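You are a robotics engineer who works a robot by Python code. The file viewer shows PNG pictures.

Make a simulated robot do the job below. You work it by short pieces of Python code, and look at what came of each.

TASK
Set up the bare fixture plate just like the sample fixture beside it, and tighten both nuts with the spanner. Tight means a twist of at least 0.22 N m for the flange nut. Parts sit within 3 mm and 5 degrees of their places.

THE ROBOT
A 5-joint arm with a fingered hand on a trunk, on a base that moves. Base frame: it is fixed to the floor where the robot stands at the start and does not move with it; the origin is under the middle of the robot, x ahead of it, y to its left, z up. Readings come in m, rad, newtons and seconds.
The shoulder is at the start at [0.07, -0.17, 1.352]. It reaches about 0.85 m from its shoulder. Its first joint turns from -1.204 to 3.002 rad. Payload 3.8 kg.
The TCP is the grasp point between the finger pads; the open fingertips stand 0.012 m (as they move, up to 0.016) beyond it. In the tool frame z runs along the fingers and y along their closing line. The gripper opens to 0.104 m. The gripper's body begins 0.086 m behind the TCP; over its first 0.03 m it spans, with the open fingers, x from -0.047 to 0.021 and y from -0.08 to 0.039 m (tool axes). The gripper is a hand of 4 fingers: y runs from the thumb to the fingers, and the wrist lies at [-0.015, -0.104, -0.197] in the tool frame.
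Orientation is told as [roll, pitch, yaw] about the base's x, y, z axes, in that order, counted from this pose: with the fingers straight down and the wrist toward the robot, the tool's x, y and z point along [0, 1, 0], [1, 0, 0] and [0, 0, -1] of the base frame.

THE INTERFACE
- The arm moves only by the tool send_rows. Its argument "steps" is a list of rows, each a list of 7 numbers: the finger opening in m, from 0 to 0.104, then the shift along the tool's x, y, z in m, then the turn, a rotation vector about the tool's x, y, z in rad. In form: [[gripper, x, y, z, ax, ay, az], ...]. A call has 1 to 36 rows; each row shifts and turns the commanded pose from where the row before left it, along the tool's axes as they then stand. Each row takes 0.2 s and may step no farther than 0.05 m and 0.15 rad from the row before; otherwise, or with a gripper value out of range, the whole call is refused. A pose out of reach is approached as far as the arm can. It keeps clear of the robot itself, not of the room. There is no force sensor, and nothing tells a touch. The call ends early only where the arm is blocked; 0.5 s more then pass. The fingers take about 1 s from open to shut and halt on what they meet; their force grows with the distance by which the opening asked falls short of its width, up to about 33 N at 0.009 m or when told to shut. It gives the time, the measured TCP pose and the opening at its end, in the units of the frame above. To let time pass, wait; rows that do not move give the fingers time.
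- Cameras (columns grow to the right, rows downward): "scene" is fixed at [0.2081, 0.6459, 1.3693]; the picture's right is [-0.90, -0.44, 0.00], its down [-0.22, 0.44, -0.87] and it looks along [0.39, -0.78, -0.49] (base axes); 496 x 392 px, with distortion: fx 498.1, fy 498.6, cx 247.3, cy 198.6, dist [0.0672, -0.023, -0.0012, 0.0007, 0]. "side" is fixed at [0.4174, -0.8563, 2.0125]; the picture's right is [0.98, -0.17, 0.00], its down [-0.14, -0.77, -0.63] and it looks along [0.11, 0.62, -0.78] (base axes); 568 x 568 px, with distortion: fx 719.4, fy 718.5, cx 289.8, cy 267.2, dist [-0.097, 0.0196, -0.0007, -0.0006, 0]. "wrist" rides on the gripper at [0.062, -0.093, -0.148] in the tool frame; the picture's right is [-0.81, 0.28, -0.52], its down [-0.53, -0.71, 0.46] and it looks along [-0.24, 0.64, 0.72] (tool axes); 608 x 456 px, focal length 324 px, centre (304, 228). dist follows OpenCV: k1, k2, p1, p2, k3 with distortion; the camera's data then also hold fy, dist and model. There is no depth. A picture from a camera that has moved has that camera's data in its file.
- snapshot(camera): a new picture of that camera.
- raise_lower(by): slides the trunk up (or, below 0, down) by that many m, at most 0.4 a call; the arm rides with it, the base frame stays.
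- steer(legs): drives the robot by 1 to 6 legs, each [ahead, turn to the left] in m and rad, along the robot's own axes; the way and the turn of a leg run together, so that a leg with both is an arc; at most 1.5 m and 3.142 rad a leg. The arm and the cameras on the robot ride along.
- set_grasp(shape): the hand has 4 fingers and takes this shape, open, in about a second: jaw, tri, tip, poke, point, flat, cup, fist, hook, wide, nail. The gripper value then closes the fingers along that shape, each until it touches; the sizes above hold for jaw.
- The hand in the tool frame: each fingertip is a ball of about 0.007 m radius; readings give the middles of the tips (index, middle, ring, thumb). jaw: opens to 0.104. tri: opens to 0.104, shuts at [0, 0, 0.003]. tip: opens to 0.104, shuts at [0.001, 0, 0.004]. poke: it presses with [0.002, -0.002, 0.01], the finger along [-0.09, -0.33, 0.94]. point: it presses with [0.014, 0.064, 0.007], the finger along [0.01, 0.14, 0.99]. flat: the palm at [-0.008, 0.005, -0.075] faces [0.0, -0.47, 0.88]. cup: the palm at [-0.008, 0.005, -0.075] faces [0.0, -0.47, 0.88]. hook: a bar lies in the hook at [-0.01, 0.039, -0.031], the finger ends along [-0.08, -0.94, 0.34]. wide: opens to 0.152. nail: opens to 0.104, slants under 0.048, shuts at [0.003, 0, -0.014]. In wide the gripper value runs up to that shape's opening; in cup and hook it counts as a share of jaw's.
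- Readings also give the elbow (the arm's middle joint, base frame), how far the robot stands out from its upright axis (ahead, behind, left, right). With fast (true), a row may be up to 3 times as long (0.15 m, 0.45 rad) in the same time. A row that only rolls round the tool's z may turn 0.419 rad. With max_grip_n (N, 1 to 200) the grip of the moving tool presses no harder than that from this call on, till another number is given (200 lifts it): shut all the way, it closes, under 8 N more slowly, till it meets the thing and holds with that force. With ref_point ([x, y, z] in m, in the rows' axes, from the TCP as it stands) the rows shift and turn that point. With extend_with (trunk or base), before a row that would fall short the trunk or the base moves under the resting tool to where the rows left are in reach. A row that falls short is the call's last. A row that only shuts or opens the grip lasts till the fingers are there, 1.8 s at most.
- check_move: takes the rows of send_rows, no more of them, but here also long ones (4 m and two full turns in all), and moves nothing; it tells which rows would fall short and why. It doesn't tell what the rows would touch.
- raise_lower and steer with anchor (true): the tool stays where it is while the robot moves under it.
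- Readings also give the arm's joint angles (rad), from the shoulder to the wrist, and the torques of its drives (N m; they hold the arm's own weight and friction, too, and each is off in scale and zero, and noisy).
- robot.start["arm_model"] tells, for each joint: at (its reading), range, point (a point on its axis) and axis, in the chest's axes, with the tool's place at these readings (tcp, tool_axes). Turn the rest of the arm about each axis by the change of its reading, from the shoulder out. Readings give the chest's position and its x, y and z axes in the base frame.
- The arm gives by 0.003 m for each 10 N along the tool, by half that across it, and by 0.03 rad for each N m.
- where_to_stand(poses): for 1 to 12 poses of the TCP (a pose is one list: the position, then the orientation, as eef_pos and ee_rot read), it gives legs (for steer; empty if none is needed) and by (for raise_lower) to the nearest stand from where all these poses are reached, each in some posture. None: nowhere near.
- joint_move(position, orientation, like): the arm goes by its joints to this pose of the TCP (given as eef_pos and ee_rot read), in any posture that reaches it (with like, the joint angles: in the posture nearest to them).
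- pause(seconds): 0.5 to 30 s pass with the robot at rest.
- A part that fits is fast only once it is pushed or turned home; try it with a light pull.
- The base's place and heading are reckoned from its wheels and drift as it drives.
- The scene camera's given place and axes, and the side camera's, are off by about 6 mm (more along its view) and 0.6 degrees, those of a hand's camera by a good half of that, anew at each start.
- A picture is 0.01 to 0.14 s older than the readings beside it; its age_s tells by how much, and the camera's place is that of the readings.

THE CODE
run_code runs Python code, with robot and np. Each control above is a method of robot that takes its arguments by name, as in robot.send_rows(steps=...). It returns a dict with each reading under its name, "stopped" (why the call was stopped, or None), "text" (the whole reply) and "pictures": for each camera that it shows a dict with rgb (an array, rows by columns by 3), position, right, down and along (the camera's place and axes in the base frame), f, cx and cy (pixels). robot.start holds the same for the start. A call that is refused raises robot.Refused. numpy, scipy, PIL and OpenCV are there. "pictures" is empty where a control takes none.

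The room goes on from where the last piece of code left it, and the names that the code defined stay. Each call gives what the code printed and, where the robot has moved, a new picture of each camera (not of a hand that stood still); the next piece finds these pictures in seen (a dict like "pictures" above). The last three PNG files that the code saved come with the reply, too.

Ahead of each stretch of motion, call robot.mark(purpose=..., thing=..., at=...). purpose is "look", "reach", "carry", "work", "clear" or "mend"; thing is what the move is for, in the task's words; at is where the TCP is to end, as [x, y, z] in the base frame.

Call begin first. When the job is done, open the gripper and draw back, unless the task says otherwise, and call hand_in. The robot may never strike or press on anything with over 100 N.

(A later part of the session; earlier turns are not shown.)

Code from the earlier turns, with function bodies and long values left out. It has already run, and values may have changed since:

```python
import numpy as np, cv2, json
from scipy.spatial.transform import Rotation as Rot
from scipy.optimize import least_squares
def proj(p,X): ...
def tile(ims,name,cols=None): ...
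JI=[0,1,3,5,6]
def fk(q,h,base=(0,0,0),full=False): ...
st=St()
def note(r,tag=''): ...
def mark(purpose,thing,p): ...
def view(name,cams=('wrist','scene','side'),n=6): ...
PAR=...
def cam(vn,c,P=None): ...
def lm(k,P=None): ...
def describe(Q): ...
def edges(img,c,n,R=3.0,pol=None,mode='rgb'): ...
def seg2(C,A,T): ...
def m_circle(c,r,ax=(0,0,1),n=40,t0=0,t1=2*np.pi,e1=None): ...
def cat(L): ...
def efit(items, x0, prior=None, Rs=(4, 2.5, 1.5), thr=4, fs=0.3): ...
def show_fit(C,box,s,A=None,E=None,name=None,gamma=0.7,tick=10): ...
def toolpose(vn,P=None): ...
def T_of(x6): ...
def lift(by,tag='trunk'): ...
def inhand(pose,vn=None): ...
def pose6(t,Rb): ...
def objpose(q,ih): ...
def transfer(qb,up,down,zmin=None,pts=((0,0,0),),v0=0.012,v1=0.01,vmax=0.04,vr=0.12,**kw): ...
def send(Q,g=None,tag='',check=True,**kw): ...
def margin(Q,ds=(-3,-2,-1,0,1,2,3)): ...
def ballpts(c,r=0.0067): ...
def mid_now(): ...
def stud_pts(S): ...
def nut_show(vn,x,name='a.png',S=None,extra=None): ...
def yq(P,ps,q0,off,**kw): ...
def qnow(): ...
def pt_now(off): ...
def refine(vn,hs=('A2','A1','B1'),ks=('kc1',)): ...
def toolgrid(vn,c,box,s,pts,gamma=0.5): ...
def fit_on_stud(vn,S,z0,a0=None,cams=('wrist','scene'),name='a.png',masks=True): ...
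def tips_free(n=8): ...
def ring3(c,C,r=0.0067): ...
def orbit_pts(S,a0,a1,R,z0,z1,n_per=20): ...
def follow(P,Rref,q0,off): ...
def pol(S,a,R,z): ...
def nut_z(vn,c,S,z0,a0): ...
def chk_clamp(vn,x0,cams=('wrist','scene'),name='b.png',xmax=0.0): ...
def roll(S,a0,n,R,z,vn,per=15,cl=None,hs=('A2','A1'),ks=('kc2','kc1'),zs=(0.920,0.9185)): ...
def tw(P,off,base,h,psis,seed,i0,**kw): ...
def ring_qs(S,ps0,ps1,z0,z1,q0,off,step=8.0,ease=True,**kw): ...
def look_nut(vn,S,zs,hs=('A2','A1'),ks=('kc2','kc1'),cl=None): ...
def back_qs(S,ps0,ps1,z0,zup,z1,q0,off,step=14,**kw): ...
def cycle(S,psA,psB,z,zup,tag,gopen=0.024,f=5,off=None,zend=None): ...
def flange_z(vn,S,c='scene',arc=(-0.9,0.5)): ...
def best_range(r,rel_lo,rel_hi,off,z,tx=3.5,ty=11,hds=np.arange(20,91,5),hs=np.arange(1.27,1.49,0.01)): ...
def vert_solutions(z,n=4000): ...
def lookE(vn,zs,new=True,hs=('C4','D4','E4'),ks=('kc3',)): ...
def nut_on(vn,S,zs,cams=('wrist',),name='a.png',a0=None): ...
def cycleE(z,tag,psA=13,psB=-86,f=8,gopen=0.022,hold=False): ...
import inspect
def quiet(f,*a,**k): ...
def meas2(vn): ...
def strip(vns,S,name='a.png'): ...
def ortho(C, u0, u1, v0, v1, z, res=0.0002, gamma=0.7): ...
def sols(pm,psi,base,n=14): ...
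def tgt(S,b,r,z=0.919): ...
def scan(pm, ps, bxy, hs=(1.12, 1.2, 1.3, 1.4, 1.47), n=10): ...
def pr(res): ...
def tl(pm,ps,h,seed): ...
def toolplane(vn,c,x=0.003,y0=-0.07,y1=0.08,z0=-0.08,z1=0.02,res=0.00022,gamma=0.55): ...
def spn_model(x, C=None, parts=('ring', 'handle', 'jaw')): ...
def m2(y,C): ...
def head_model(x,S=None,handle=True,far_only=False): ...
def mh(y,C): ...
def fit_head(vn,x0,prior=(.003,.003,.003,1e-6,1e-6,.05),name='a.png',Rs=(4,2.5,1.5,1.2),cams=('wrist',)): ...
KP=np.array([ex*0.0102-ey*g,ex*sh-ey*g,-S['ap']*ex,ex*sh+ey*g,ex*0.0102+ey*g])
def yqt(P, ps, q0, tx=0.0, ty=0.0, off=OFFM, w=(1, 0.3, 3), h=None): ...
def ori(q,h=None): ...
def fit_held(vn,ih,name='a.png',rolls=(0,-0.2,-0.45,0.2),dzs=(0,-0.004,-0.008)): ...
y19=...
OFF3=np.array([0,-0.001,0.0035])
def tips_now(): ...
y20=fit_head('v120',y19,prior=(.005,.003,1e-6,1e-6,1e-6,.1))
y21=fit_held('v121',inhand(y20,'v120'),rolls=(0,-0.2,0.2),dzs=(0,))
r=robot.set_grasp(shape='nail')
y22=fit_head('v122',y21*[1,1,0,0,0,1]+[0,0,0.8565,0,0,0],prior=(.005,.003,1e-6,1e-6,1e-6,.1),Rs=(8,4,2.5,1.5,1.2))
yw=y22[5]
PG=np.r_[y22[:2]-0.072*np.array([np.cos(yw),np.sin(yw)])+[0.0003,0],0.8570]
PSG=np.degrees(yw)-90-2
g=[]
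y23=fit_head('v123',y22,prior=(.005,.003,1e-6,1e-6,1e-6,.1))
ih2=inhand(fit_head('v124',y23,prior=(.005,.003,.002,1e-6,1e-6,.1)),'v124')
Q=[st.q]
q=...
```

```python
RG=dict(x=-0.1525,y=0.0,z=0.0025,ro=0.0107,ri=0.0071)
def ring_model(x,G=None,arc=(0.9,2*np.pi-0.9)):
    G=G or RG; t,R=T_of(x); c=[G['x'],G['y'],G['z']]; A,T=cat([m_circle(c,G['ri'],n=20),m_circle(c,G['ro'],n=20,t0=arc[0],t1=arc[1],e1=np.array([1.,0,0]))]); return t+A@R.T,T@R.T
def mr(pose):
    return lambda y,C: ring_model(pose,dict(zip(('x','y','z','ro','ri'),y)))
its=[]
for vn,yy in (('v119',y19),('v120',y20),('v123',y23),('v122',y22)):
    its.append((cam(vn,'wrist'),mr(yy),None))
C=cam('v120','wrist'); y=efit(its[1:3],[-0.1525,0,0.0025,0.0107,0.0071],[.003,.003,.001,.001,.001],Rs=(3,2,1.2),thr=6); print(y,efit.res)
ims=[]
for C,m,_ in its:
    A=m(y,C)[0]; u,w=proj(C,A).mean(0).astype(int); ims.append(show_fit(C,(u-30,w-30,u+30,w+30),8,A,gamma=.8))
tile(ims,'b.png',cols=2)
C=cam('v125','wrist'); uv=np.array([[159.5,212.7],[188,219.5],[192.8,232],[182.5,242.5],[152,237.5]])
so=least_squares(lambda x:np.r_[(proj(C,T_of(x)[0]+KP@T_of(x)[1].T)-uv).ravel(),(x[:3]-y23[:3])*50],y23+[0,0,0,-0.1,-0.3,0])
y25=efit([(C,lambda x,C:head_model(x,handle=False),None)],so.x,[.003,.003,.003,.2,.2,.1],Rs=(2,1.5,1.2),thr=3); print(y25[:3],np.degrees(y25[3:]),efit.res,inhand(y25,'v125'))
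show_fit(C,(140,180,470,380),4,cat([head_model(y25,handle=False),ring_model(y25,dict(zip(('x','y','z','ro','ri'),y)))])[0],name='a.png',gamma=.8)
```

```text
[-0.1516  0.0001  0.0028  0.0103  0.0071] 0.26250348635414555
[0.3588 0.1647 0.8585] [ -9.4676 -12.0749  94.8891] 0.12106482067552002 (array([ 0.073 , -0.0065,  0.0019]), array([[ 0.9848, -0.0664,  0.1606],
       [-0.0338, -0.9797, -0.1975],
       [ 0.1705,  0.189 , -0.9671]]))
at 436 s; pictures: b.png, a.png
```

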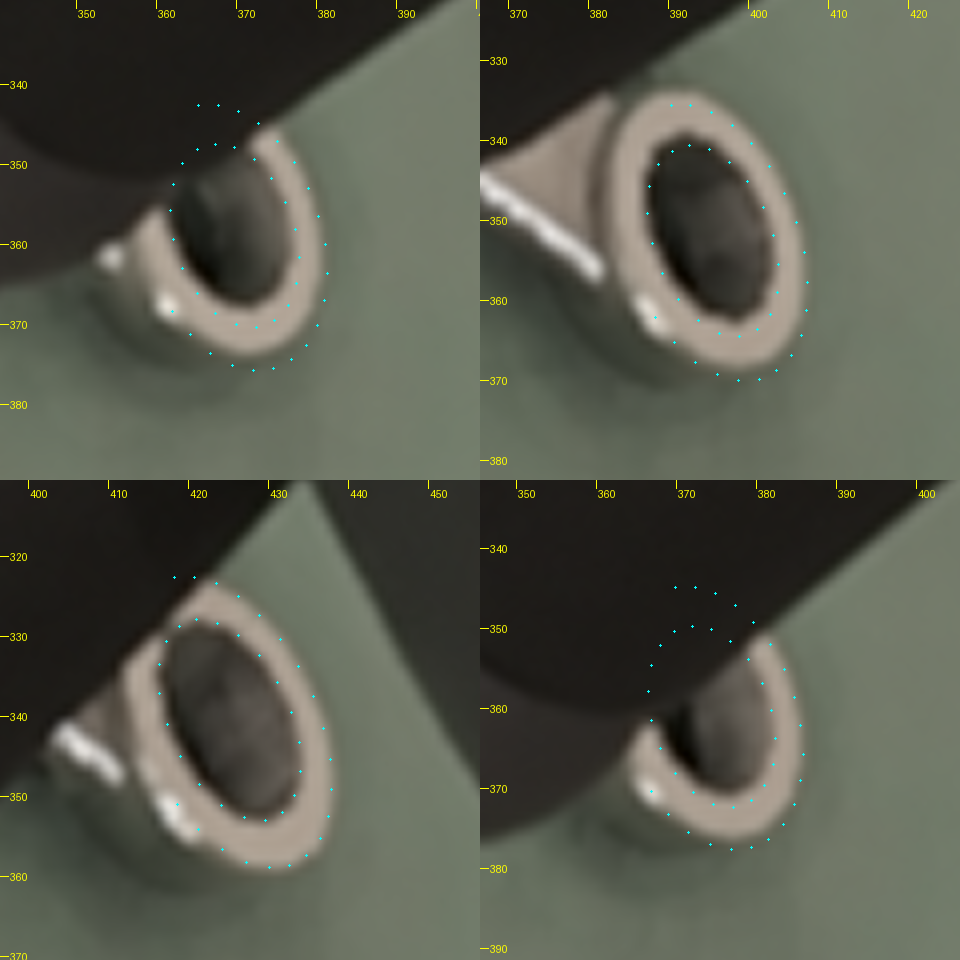

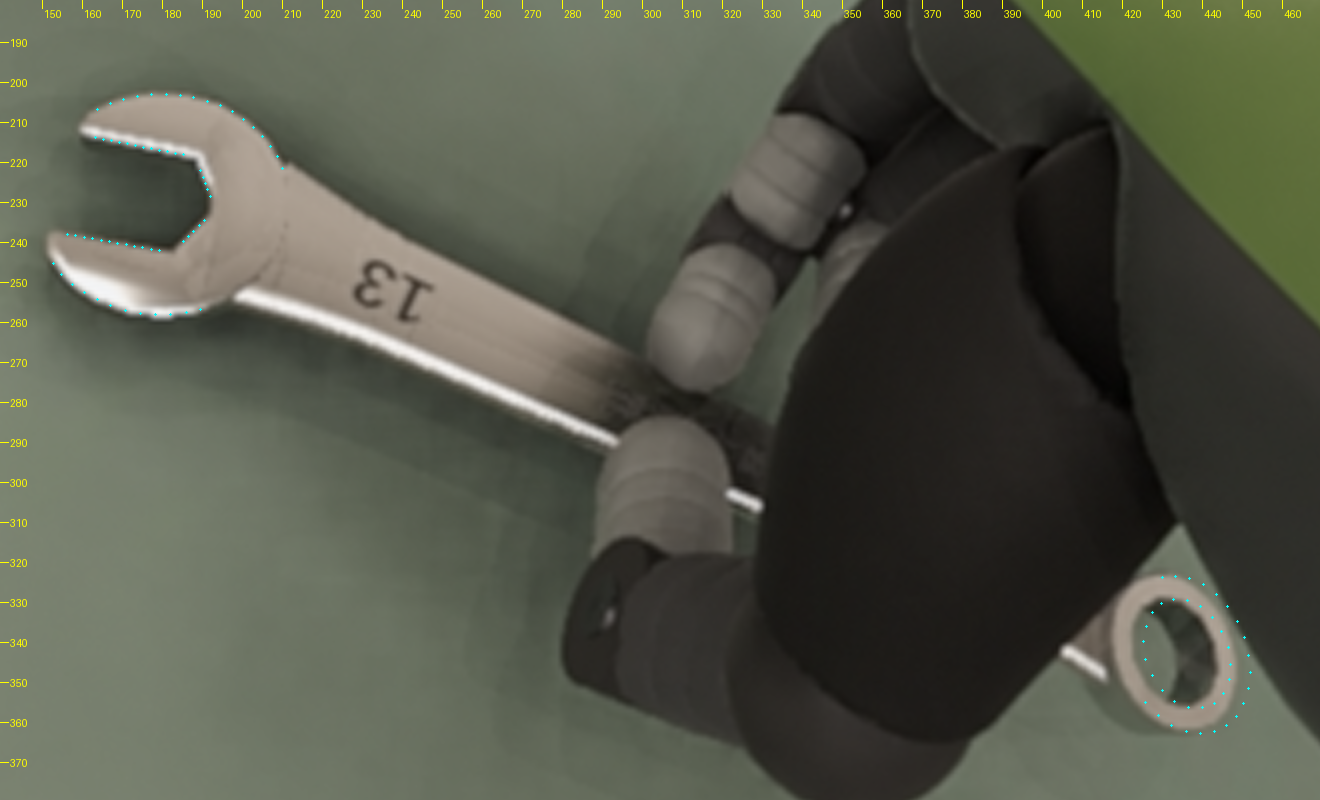

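```python
RG.update(x=-0.1512,y=-0.0003,z=0.003,ro=0.0103,ri=0.007)
def fit_sp(vn,x0,name='a.png',Rs=(3,2,1.2),ring=True,show=True):
    C=cam(vn,'wrist'); y=efit([(C,lambda x,C:head_model(x,handle=False),None)],x0,[.004,.004,.004,.2,.2,.1],Rs=Rs,thr=3); fit_sp.sc=efit.res+0.01*(72-efit.n); fit_sp.res=efit.res
    if show:
        t,Rb=T_of(y); i2=inhand(y,vn)
        print(vn,'head',y[:3].round(4),'yaw %.1f pitch(head up) %.1f roll %.1f res %.2f'%(np.degrees(y[5]),np.degrees(np.arcsin(Rb[2,0])),np.degrees(np.arcsin(Rb[2,1])),efit.res),'| in hand',(i2[0]*1000).round(1),np.degrees([i2[1][1,0],-i2[1][2,0],-i2[1][2,1]]).round(1))
        u,w=proj(C,y[:3])[0].astype(int); show_fit(C,(u-60,w-60,u+290,w+160),4,cat([head_model(y,handle=False),ring_model(y)])[0],name=name,gamma=.8)
    return y
def search_sp(vn,ih,pitches=(0,),rolls=(0,),yaws=(0,),piv=(0.003,-0.003,-0.008),name='a.png'):
    p,R=toolpose(vn); C=cam(vn,'wrist'); sc=[]; piv=np.array(piv)
    for a in pitches:
        for b in rolls:
            for c in yaws:
                D=Rot.from_euler('xyz',[b,a,c],degrees=True).as_matrix(); x=pose6(p+R@(piv+D@(ih[0]-piv)),R@D@ih[1])
                A,T=head_model(x,handle=False); cc,n=seg2(C,A,T); t,s=edges(C['rgb'],cc,n,2.0); sc.append((np.minimum(s,25).mean(),x))
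    sc.sort(key=lambda a:-a[0]); best=None
    for s,x in sc[:5]:
        y=fit_sp(vn,x,show=False)
        if best is None or fit_sp.sc<best[0]: best=(fit_sp.sc,y)
    return fit_sp(vn,best[1],name=name,Rs=(1.5,1.2))
ih3=inhand(y25,'v125')
Q=[];q=st.q
for dz in (0.020,0.024,0.028,0.031):
    q=yqt(PG+[0,0,dz],PSG,q,0,w=(1,1,3)); Q.append(q)
send(Q,0,tag='lift the spanner',max_grip_n=5); view('v126'); print(st.r['fingertips'],mid_now(),ori(qnow()))
y26=search_sp('v126',ih3,pitches=np.arange(-16,6,1.5),rolls=(-20,-10,0,10),yaws=np.arange(-6,7,1.5))
```

```text
[lift the spanner] t=437.9 stop=None eef=[0.7403, 0.4263, 0.8735] open=0.0041 dq=[-0.0001 -0.0003  0.0012  0.0023 -0.0014] chest=[0.0157, 0.0044, 1.2173] odo=[0.0198, 0.0046, 1.198]
   reached-planned mm [0.4 0.6 0.5]
[[0.0041, 0.0083, -0.013], [-0.009, -0.0029, -0.0572], [-0.0255, -0.0053, -0.0627], [0.0016, -0.0138, -0.0144]] (array([0.3642, 0.0956, 0.8877]), array([[0.3752, 0.0972, 0.8871],
       [0.3532, 0.094 , 0.8884]])) ('yaw 1.9 tilt', array([-0.4, -0.8]), 'thumb-index dz -0.1')
v126 head [0.3585 0.1652 0.8702] yaw 94.8 pitch(head up) -11.0 roll -15.3 res 0.09 | in hand [72.8 -6.3  2.9] [ -1.4 -10.2 -14.8]
at 438 s; pictures: scene, wrist, side, a.png
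```

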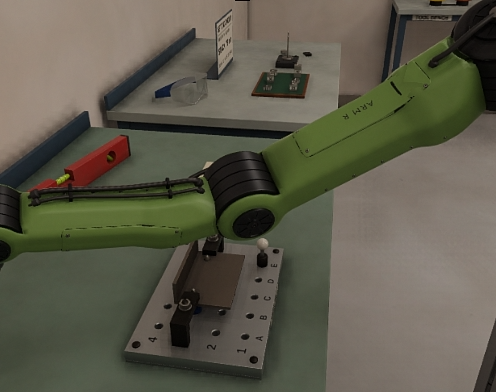

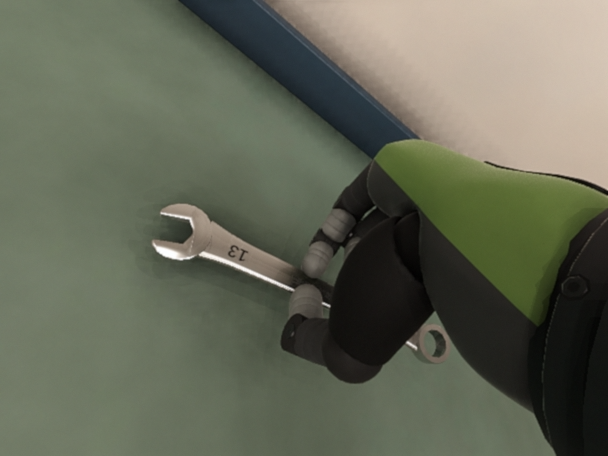

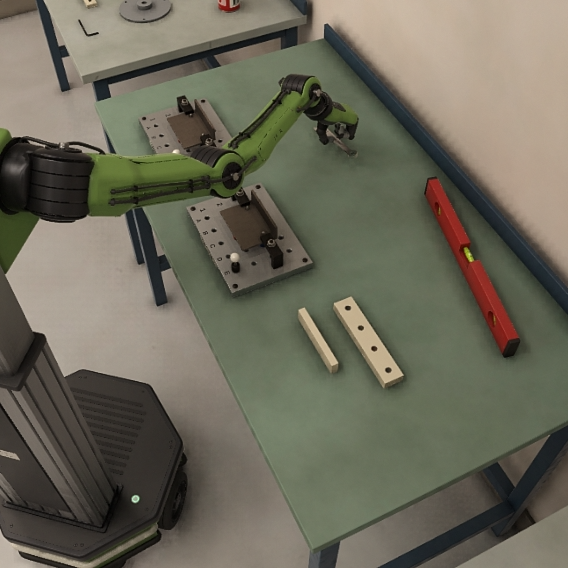

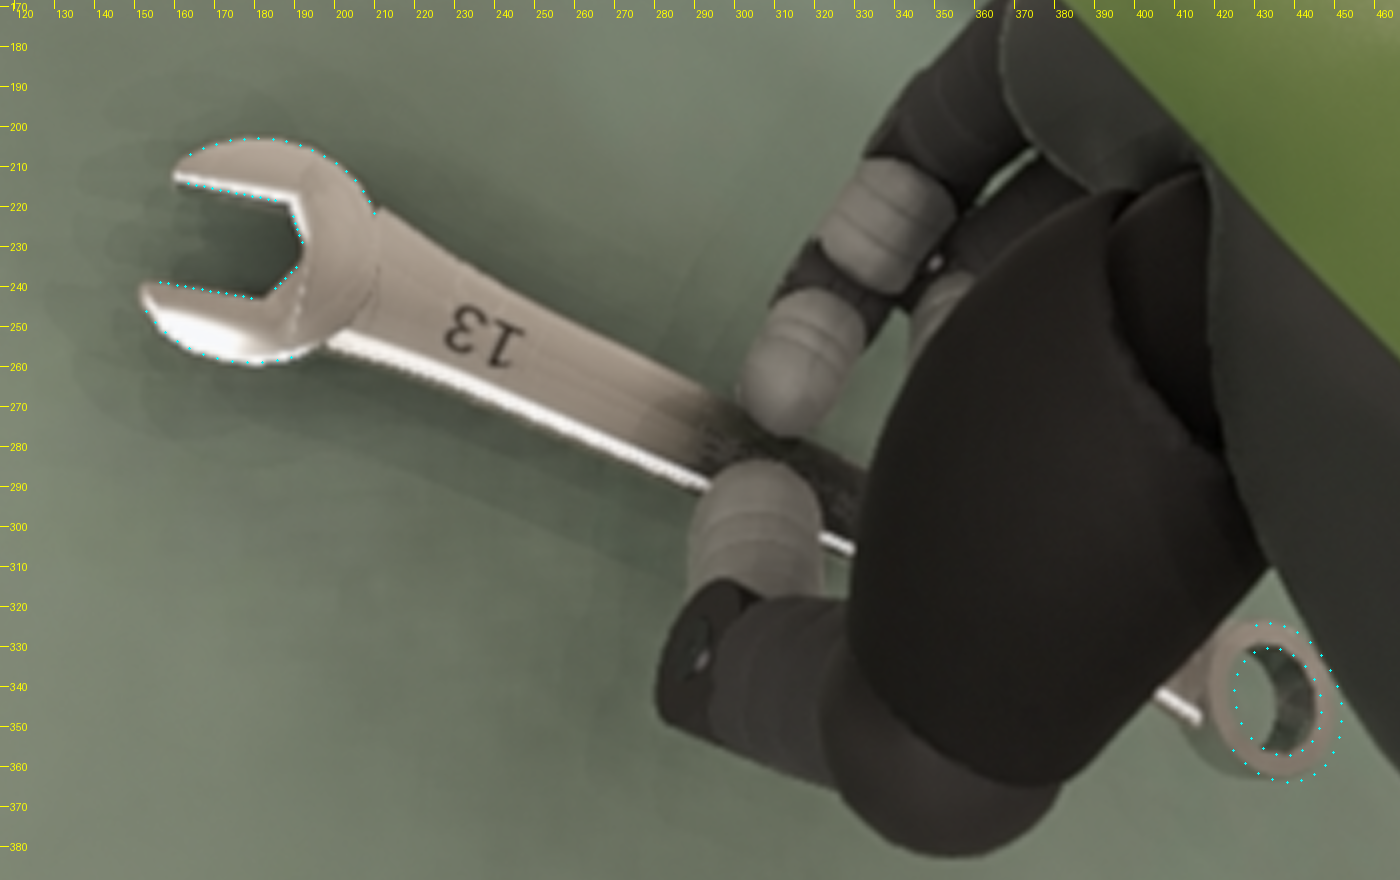

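```python
ih3=inhand(y26,'v126'); PB=np.array([0.129,0.0905,0.879])
mark('carry','spanner',PB-[0,0,0.0145])
lift(1.275-st.h)
qb=yqt(PB+[0,0,0.030],6.0,[0.22,0.42,1.85,-1.65,0.8],0,w=(1,1,30)); print(ori(qb),objpose(qb,ih3)[:3],np.degrees(objpose(qb,ih3)[3:]))
Q=transfer(qb,0,0.015,zmin=0.915,v0=0.015,v1=0.01,vmax=0.03,vr=0.08); print(len(Q)); describe(Q[::2]); margin(Q)
print(np.array([np.r_[fk(q,st.h,st.base,True)[2][2],objpose(q,ih3)[:3]] for q in Q[::2]]).round(3))
```

```text
[trunk] t=439.1 stop=None eef=[0.7406, 0.4267, 0.9299] open=0.0041 dq=[ 0.0029  0.0007  0.0022 -0.0027 -0.0024] chest=[0.0167, 0.0052, 1.271] odo=[0.0198, 0.0046, 1.198]
[-0.725, 0.215]
sync: reported-projected [-0.3 -0.1  0.   0.4 -0.3  0.3] projected-read [ 0.   0.4  2.2  1.2  1.3 -1.2]
('yaw 6.0 tilt', array([1.1, 1.2]), 'thumb-index dz 0.4') [0.1163 0.1603 0.8931] [ -6.8826 -15.2177  98.762 ]
13
[ 0.86  0.52  0.85 -1.21  0.54] [0.359 0.093 0.931] yaw 2 tilt 1.2
[ 0.72  0.51  1.1  -1.36  0.59] [0.32  0.096 0.927] yaw 2 tilt 2.6
[ 0.59  0.5   1.35 -1.49  0.64] [0.275 0.096 0.924] yaw 3 tilt 2.9
[ 0.45  0.48  1.6  -1.6   0.7 ] [0.222 0.095 0.921] yaw 4 tilt 2.2
[ 0.32  0.46  1.82 -1.68  0.76] [0.168 0.092 0.916] yaw 5 tilt 0.6
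[ 0.23  0.44  1.93 -1.7   0.79] [0.134 0.089 0.908] yaw 6 tilt 1.0
[ 0.21  0.43  1.92 -1.67  0.8 ] [0.13  0.088 0.894] yaw 6 tilt 1.6
margin  -3:ok -2:ok -1:ok 0:ok 1:ok 2:ok 3:ok
[[ 0.008 -0.06   1.101  0.351  0.166  0.926]
 [-0.009 -0.076  1.068  0.311  0.168  0.921]
 [-0.03  -0.096  1.039  0.265  0.169  0.917]
 [-0.055 -0.119  1.012  0.211  0.167  0.915]
 [-0.081 -0.141  0.991  0.155  0.164  0.913]
 [-0.1   -0.155  0.979  0.121  0.161  0.906]
 [-0.107 -0.16   0.975  0.116  0.16   0.893]]
at 439 s; pictures: scene, wrist, side
```

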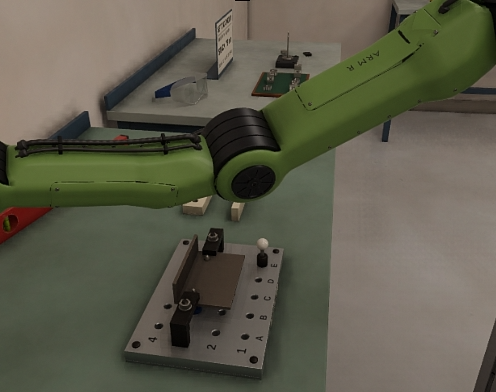

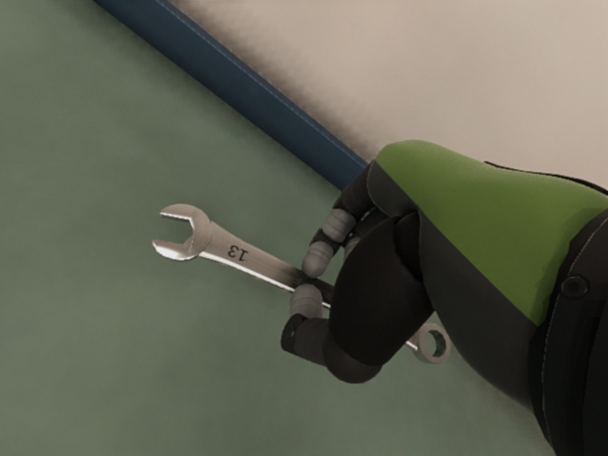

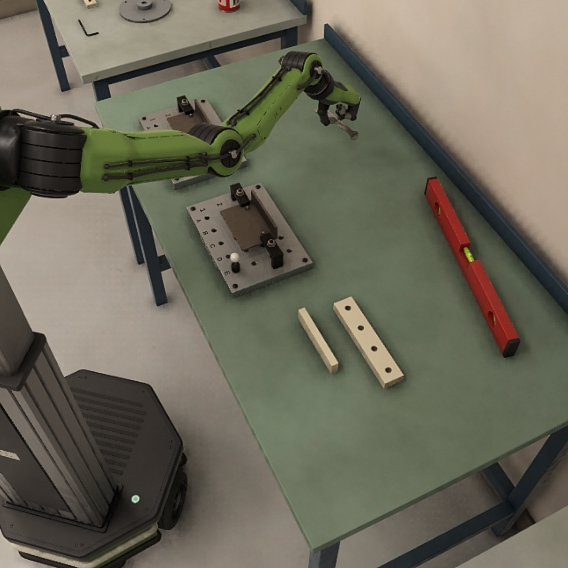

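```python
send(Q,0,tag='to the bridge',max_grip_n=5); view('v127'); print(st.r['fingertips'],mid_now(),ori(qnow()))
print([k for k in PAR if not k.startswith('D')][:80])
y27=search_sp('v127',ih3,pitches=np.arange(-4,5,1.5),rolls=(-10,0,10),yaws=np.arange(-3,4,1.5))
```

```text
[to the bridge] t=442.1 stop=None eef=[0.5162, 0.353, 0.8956] open=0.0038 dq=[ 0.0059 -0.0021 -0.0063 -0.0005 -0.0039] chest=[0.0163, 0.0052, 1.271] odo=[0.0198, 0.0046, 1.198]
   reached-planned mm [0.9 1.2 0.2]
[[0.0022, 0.0091, -0.0124], [-0.009, -0.0029, -0.0572], [-0.0251, -0.0046, -0.0642], [0.0032, -0.0129, -0.0146]] (array([0.1292, 0.092 , 0.9082]), array([[0.1401, 0.0927, 0.9068],
       [0.1182, 0.0913, 0.9095]])) ('yaw 6.1 tilt', array([1.2, 1.1]), 'thumb-index dz 0.4')
['side', 'scene', 'mount', 'zp', 'S0', 'S1', 'qoff', 'hoff', 'Lball', 'Lred', 'Lb1tip', 'Lb1', 'Lb2tip', 'Lb2', 'Lrk1', 'Lrk2', 'Lrk3', 'Lrk2b', 'Lc1h', 'Lc1a', 'Lc1b', 'Lc1c', 'Lc1d', 'Lc2h', 'Lc2a', 'Lc2b', 'Lc2c', 'Lc2d', 'Lwb1', 'Lwb2', 'LbrA', 'LbrE', 'LbrwA', 'LbrwE', 'LbrhA', 'LbrhE', 'Lnut1', 'Lnut2', 'LstA', 'LstE', 'S2', 'S3', 'S4', 'Lkc1', 'Lkc2', 'Lkc3', 'Lkc4', 'Lks3', 'S5', 'S6', 'S7']
v127 head [0.1179 0.1611 0.8905] yaw 98.6 pitch(head up) -11.7 roll -0.1 res 0.12 | in hand [72.2 -5.4  5.7] [ -2.2 -12.7  -1.3]
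at 442 s; pictures: scene, wrist, side, a.png
```

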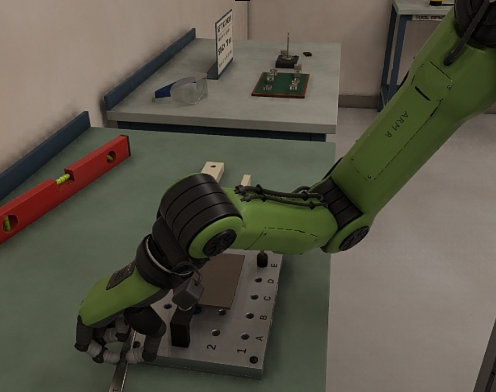

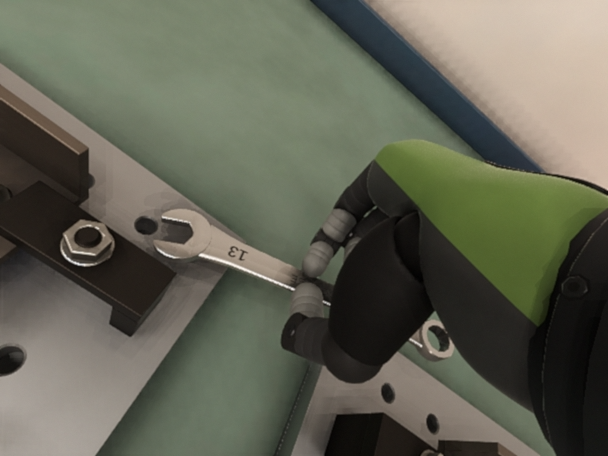

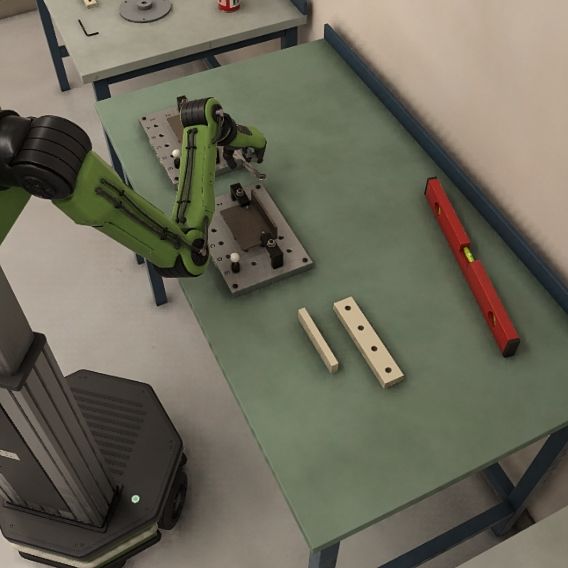

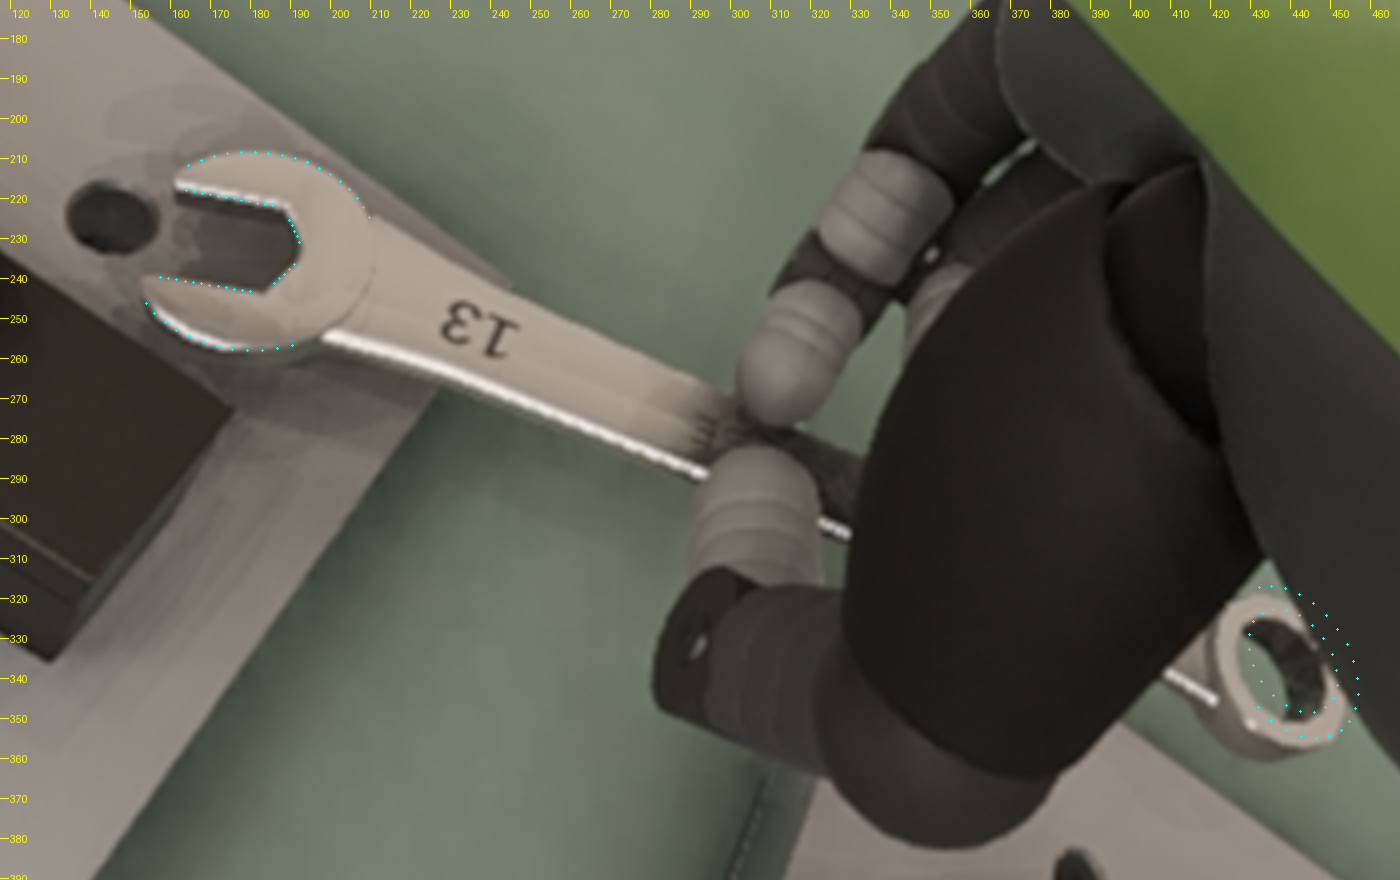

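```python
print(lm('kc2'),lm('ks3'),lm('kc4'))
PAR['LsE4']=np.r_[0.1202,0.1798,PAR['zp'][0]]
C=cam('v127','wrist')
for k in ('sE4','A4','kc2'):
    X=lm(k); x=efit([(C,lambda x,C:m_circle([x[0],x[1],X[2]],x[2],n=36),None)],np.r_[X[:2],0.0053],[.004,.004,.0003],Rs=(4,2.5,1.5),fs=.4); print(k,(x[:2]-X[:2])*1000,x[2],efit.res)
Q=[];q=st.q
for dz in (0.025,0.019,0.014,0.009,0.005,0.002,0.0005):
    q=yqt(PB+[-0.001,0,dz],5.5,q,0,w=(1,1,30)); Q.append(q)
margin(Q); send(Q,0,tag='lay it on the bridge',max_grip_n=5); view('v128'); print(st.r['joint torques'],st.r['fingertips'],mid_now(),ori(qnow()))
y28=search_sp('v128',ih2,pitches=np.arange(-6,5,1.5),rolls=(-10,0,10),yaws=np.arange(-4,5,1.5))
```

```text
[0.1382 0.0379 0.8711] [0.1382 0.1418 0.8711] [-0.0177 -0.1982  0.871 ]
sE4 [ 0.6894 -0.4062] 0.005897081565287818 0.10939163208082911
A4 [ 0.7097 -0.7678] 0.005719976992380178 0.12078192619407759
kc2 [0. 0.] 0.0053 0.0
margin  -3:ok -2:ok -1:ok 0:ok 1:ok 2:ok 3:ok
[lay it on the bridge] t=443.8 stop=None eef=[0.5142, 0.3517, 0.8662] open=0.0044 dq=[ 0.0007 -0.001   0.0005  0.0015 -0.0005] chest=[0.0146, 0.0049, 1.2715] odo=[0.0198, 0.0046, 1.198]
   reached-planned mm [-0.   0.8  0.9]
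[8.05, 4.57, 0.2, 4.2, 0.1, 0.48, 0.05] [[0.0022, 0.0091, -0.0124], [-0.009, -0.0029, -0.0572], [-0.0251, -0.0046, -0.0642], [0.0023, -0.0134, -0.0156]] (array([0.127 , 0.0911, 0.88  ]), array([[0.1382, 0.0922, 0.8779],
       [0.1159, 0.09  , 0.882 ]])) ('yaw 5.6 tilt', array([2.1, 2.2]), 'thumb-index dz 0.7')
v128 head [0.1168 0.1621 0.8752] yaw 97.6 pitch(head up) -0.2 roll -2.5 res 0.08 | in hand [73.7 -5.2 -6.4] [-2.  -2.5 -4.5]
at 444 s; pictures: scene, wrist, side, a.png
```

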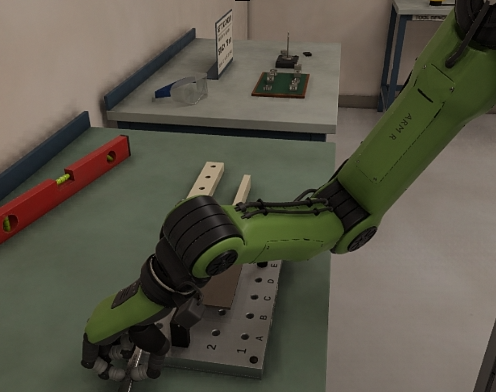

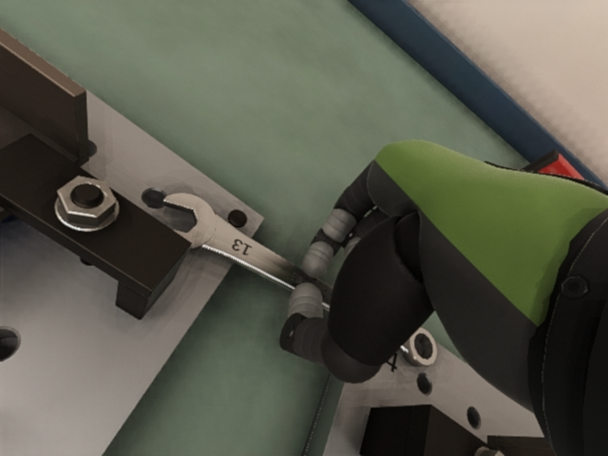

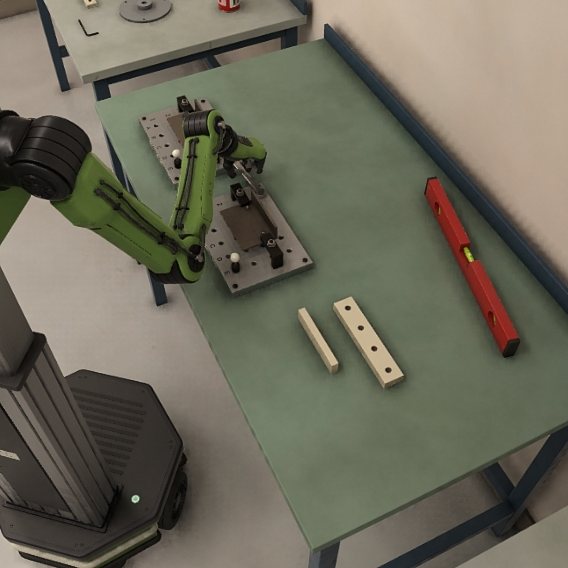

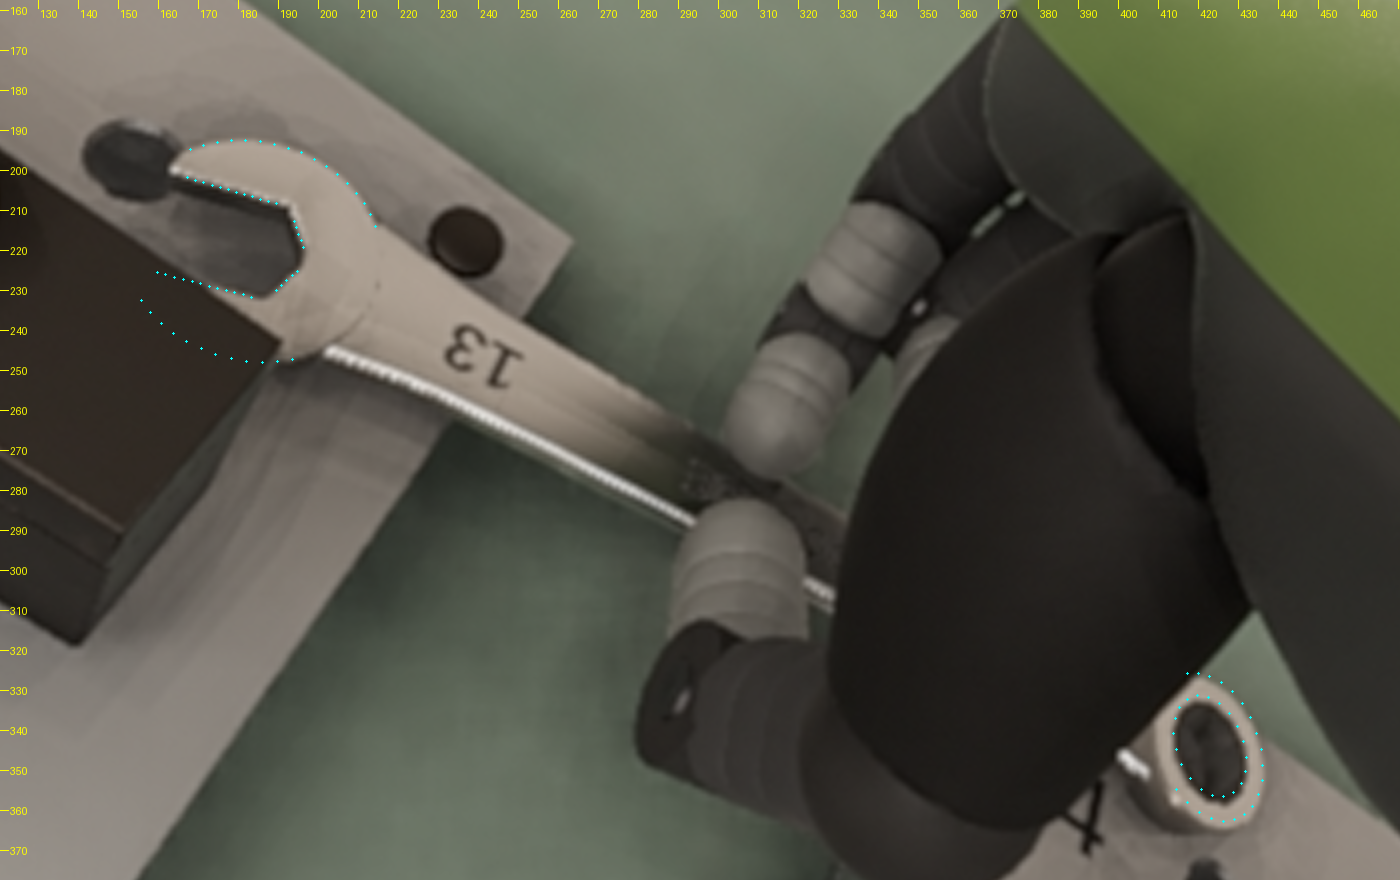

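```python
mark('reach','spanner',[0.127,0.089,0.877])
Q=[st.q];q=st.q; g=[0.026]
for dz,ps in ((0.006,5.8),(0.018,6.5),(0.029,7.2),(0.034,7.6)):
    q=yqt(PB+[-0.001,-0.001,dz],ps,q,0,w=(1,1,30)); Q.append(q); g.append(0.03)
send(Q,g,tag='let go',max_grip_n=5)
r=robot.set_grasp(shape='tri'); note(r,'tri'); st.g=0.104; view('v129'); print(st.r['fingertips'],pt_now([0,0,0]))
C=cam('v129','wrist')
o={}
for k in ('sE4','A4','B4','ks3'):
    X=lm(k); x=efit([(C,lambda x,C:m_circle([x[0],x[1],X[2]],x[2],n=36),None)],np.r_[X[:2],0.0055],[.004,.004,.0003],Rs=(4,2.5,1.5),fs=.4); print(k,(x[:2]-X[:2])*1000,x[2],efit.res)
y29=fit_sp('v129',np.r_[y28[:2],0.8762,0,0,y28[5]],Rs=(4,3,2,1.2))
```

```text
[let go] t=446.0 stop=None eef=[0.5157, 0.3501, 0.8987] open=0.0288 dq=[-0.0011  0.0007  0.0012  0.0026  0.0039] chest=[0.0147, 0.0051, 1.2715] odo=[0.0198, 0.0046, 1.198]
   reached-planned mm [0.2 0.2 0.3]
[tri] t=446.9 stop=None eef=[0.5156, 0.3503, 0.8983] open=0.0933 dq=[-0.0011  0.0007 -0.0008  0.0026  0.0039] chest=[0.0147, 0.0052, 1.2715] odo=[0.0198, 0.0046, 1.198]
[[0.0076, 0.0582, 0.0025], [-0.0091, 0.0562, 0.0035], [-0.0253, -0.0067, -0.0551], [0.0013, -0.0586, 0.0023]] [0.1297 0.0873 0.8981]
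sE4 [ 0.386  -0.7396] 0.005867847135809261 0.12679813166065504
A4 [ 0.7998 -0.9164] 0.0058275798237621785 0.16664641180103767
B4 [ 0.9257 -0.9128] 0.00574887838319552 0.09527303013974085
ks3 [ 0.077  -0.7514] 0.005436914214741699 0.2632834498111687
v129 head [0.1159 0.1617 0.8749] yaw 97.2 pitch(head up) -0.8 roll 0.2 res 0.07 | in hand [75.3 -3.9 23.9] [ 0.2 -1.4 -0.1]
at 448 s; pictures: scene, wrist, side, a.png
```

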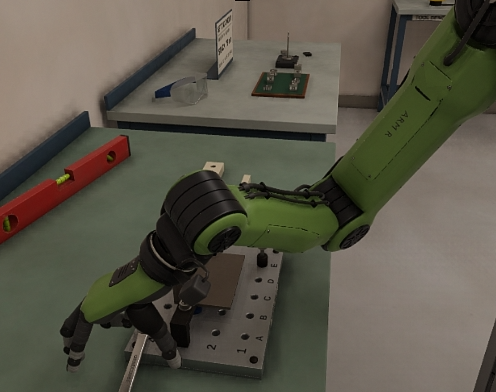

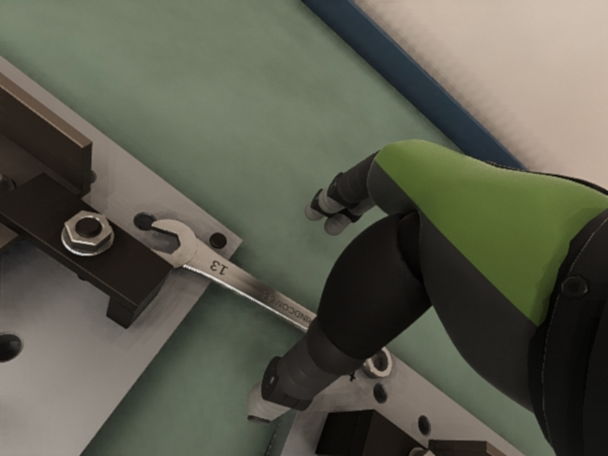

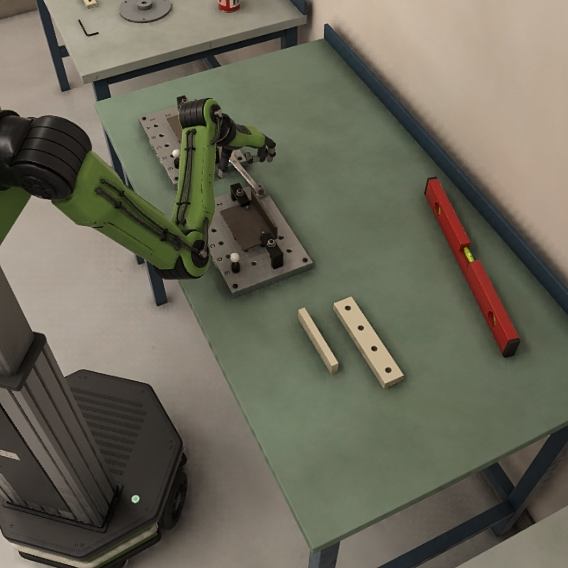

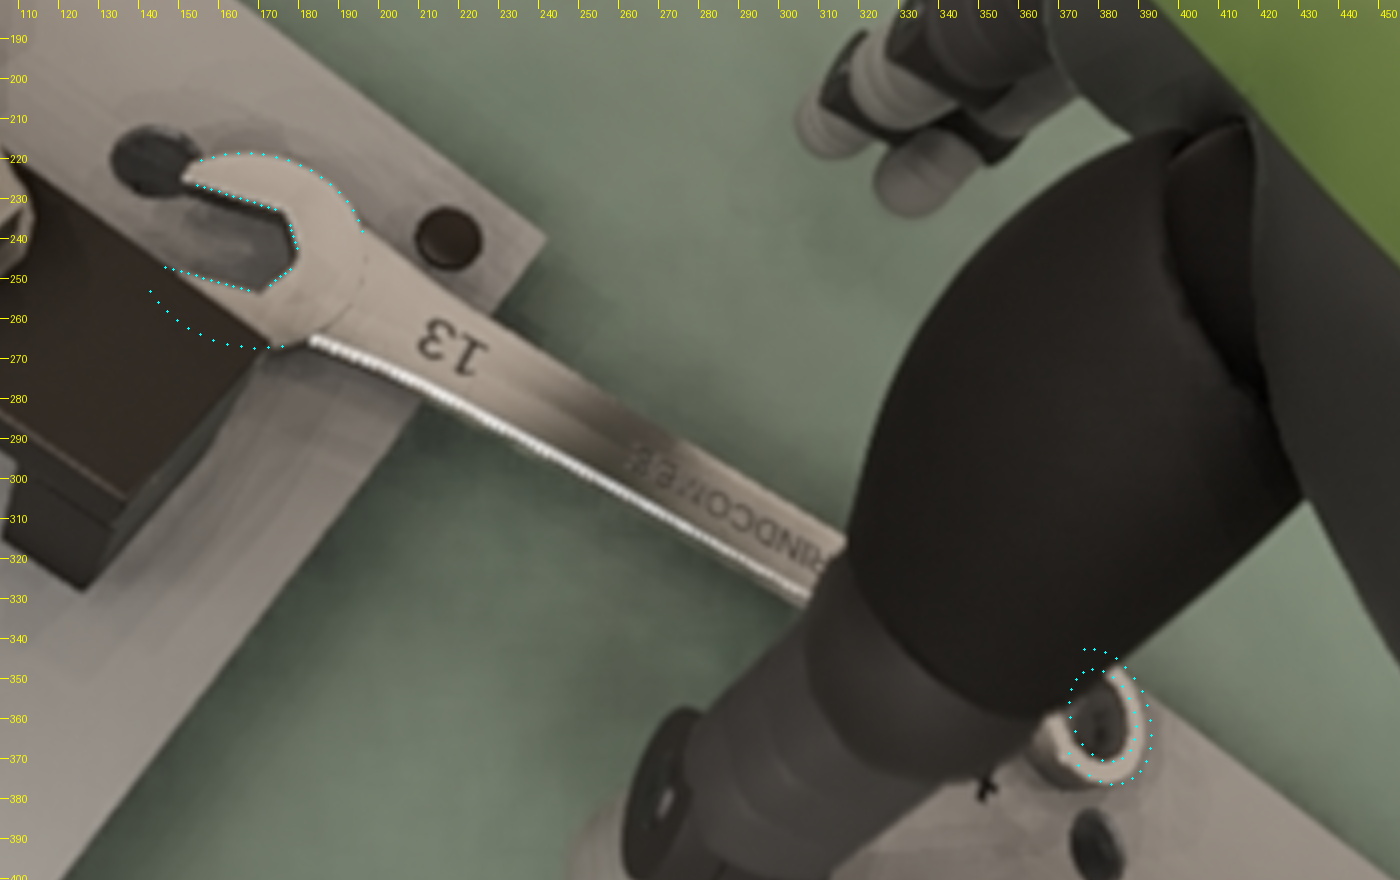

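```python
PT=np.array([0.1257,0.0885,0.8728])
Q=[];q=st.q; g=[]
for dz,gg,tx in ((0.021,0.07,0),(0.019,0.05,-0.5),(0.015,0.035,-1),(0.010,0.027,-1.5),(0.005,0.025,-2),(0.0015,0.025,-2),(0.0,0.025,-2),(0.0,0.025,-2)):
    q=yqt(PT+[0,0,dz],8.7,q,tx,off=OFF3,w=(3,1,10)); Q.append(q); g.append(gg)
print(ori(Q[-1]),fk(Q[-1],st.h,st.base,True)[2][2]); margin(Q)
send(Q,g,tag='down beside the handle',max_grip_n=6); view('v130'); print(st.r['joint torques'],st.r['fingertips'],ori(qnow())); print(tips_now())
y30=fit_sp('v130',y29,Rs=(4,3,2,1.2))
```

```text
Traceback (most recent call last):
  File "code213", line 5, in yqt
    return least_squares(f,np.clip(q0,RNG[:,0]+.011,RNG[:,1]-.011),bounds=(RNG[:,0]+.01,RNG[:,1]-.01),xtol=1e-10,ftol=1e-10).x
           ~~~~~~~~~~~~~^^^^^^^^^^^^^^^^^^^^^^^^^^^^^^^^^^^^^^^^^^^^^^^^^^^^^^^^^^^^^^^^^^^^^^^^^^^^^^^^^^^^^^^^^^^^^^^^^^^^
  File "code213", line 4, in f
    def f(q): p1,R1=FK(q,h); return np.r_[(p1+R1@off-P)*1000,np.array(w)*Rot.from_matrix(Rt.T@R1).as_rotvec()*10]
                    ~~^^^^^
  File "code20", line 2, in FK
    def FK(q,h=None,base=None): return fk(np.array(q)+PAR['qoff'],(st.h if h is None else h)+PAR['hoff'][0],st.base if base is None else base)
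                                       ~~^^^^^^^^^^^^^^^^^^^^^^^^^^^^^^^^^^^^^^^^^^^^^^^^^^^^^^^^^^^^^^^^^^^^^^^^^^^^^^^^^^^^^^^^^^^^^^^^^^^^^
  File "code9", line 11, in fk
    pts.append(R@PT[i]+t); axs.append(R@AX[i])
               ~^~~~~~
ValueError: matmul: Input operand 1 does not have enough dimensions (has 0, gufunc core with signature (n?,k),(k,m?)->(n?,m?) requires 1)
at 448 s; pictures: none, as the robot has not moved
```

```python
PGT=PT.copy()
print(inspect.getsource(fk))
import linecache,re
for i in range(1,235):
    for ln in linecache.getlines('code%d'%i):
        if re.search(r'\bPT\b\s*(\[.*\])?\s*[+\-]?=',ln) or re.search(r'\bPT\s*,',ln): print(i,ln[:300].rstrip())
```

```text
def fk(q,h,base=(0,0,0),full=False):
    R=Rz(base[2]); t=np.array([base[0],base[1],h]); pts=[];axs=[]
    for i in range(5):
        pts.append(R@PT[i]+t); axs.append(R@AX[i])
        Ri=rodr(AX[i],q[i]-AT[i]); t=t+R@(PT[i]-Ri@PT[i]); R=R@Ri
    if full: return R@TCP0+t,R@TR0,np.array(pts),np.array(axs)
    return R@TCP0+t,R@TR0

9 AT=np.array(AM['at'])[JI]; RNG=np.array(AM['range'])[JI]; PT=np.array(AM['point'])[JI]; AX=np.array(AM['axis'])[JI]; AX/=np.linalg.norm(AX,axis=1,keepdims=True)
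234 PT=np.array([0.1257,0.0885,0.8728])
at 448 s; pictures: none, as the robot has not moved
```

```python
PT=np.array(robot.start['arm_model']['point'])[JI]
chk=np.abs(fk(st.q,st.h)[0]-st.cmd[0]).max(); print('model check',chk,pt_now([0,0,0])); assert chk<0.0005
Q=[];q=st.q; g=[]
for dz,gg,tx in ((0.021,0.07,0),(0.019,0.05,-0.5),(0.015,0.035,-1),(0.010,0.027,-1.5),(0.005,0.025,-2),(0.0015,0.025,-2),(0.0,0.025,-2),(0.0,0.025,-2)):
    q=yqt(PGT+[0,0,dz],8.7,q,tx,off=OFF3,w=(3,1,10)); Q.append(q); g.append(gg)
print(ori(Q[-1]),fk(Q[-1],st.h,st.base,True)[2][2]); margin(Q)
assert fk(Q[-1],st.h,st.base,True)[2][2][2]>0.94
send(Q,g,tag='down beside the handle',max_grip_n=6); view('v130'); print(st.r['joint torques'],st.r['fingertips'],ori(qnow())); print(tips_now())
y30=fit_sp('v130',y29,Rs=(4,3,2,1.2))
```

```text
model check 0.0 [0.1297 0.0873 0.8981]
('yaw 8.7 tilt', array([-1.7,  3.1]), 'thumb-index dz -0.6') [-0.1212 -0.1792  0.9699]
margin  -3:ok -2:ok -1:ok 0:ok 1:ok 2:ok 3:ok
[down beside the handle] t=452.5 stop=None eef=[0.5123, 0.3505, 0.8766] open=0.0238 dq=[-0.0011 -0.0002 -0.0011  0.0033  0.    ] chest=[0.0147, 0.0052, 1.2715] odo=[0.0198, 0.0046, 1.198]
   reached-planned mm [ 0.1  0.1 -0.6]
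[8.01, 6.56, 0.1, 4.49, 0.09, 0.64, 0.11] [[0.0089, 0.0202, 0.004], [-0.009, 0.0203, 0.0039], [-0.0253, -0.0067, -0.0551], [-0.0005, -0.0204, 0.003]] ('yaw 8.8 tilt', array([-1.7,  3.2]), 'thumb-index dz -0.6')
[[0.1454 0.1006 0.8729]
 [0.1482 0.083  0.872 ]
 [0.1067 0.0851 0.8721]]
v130 head [0.1164 0.1624 0.8749] yaw 97.6 pitch(head up) -0.2 roll 0.3 res 0.06 | in hand [74.4  1.   5. ] [ 1.1 -3.4  2. ]
at 453 s; pictures: scene, wrist, side, a.png
```

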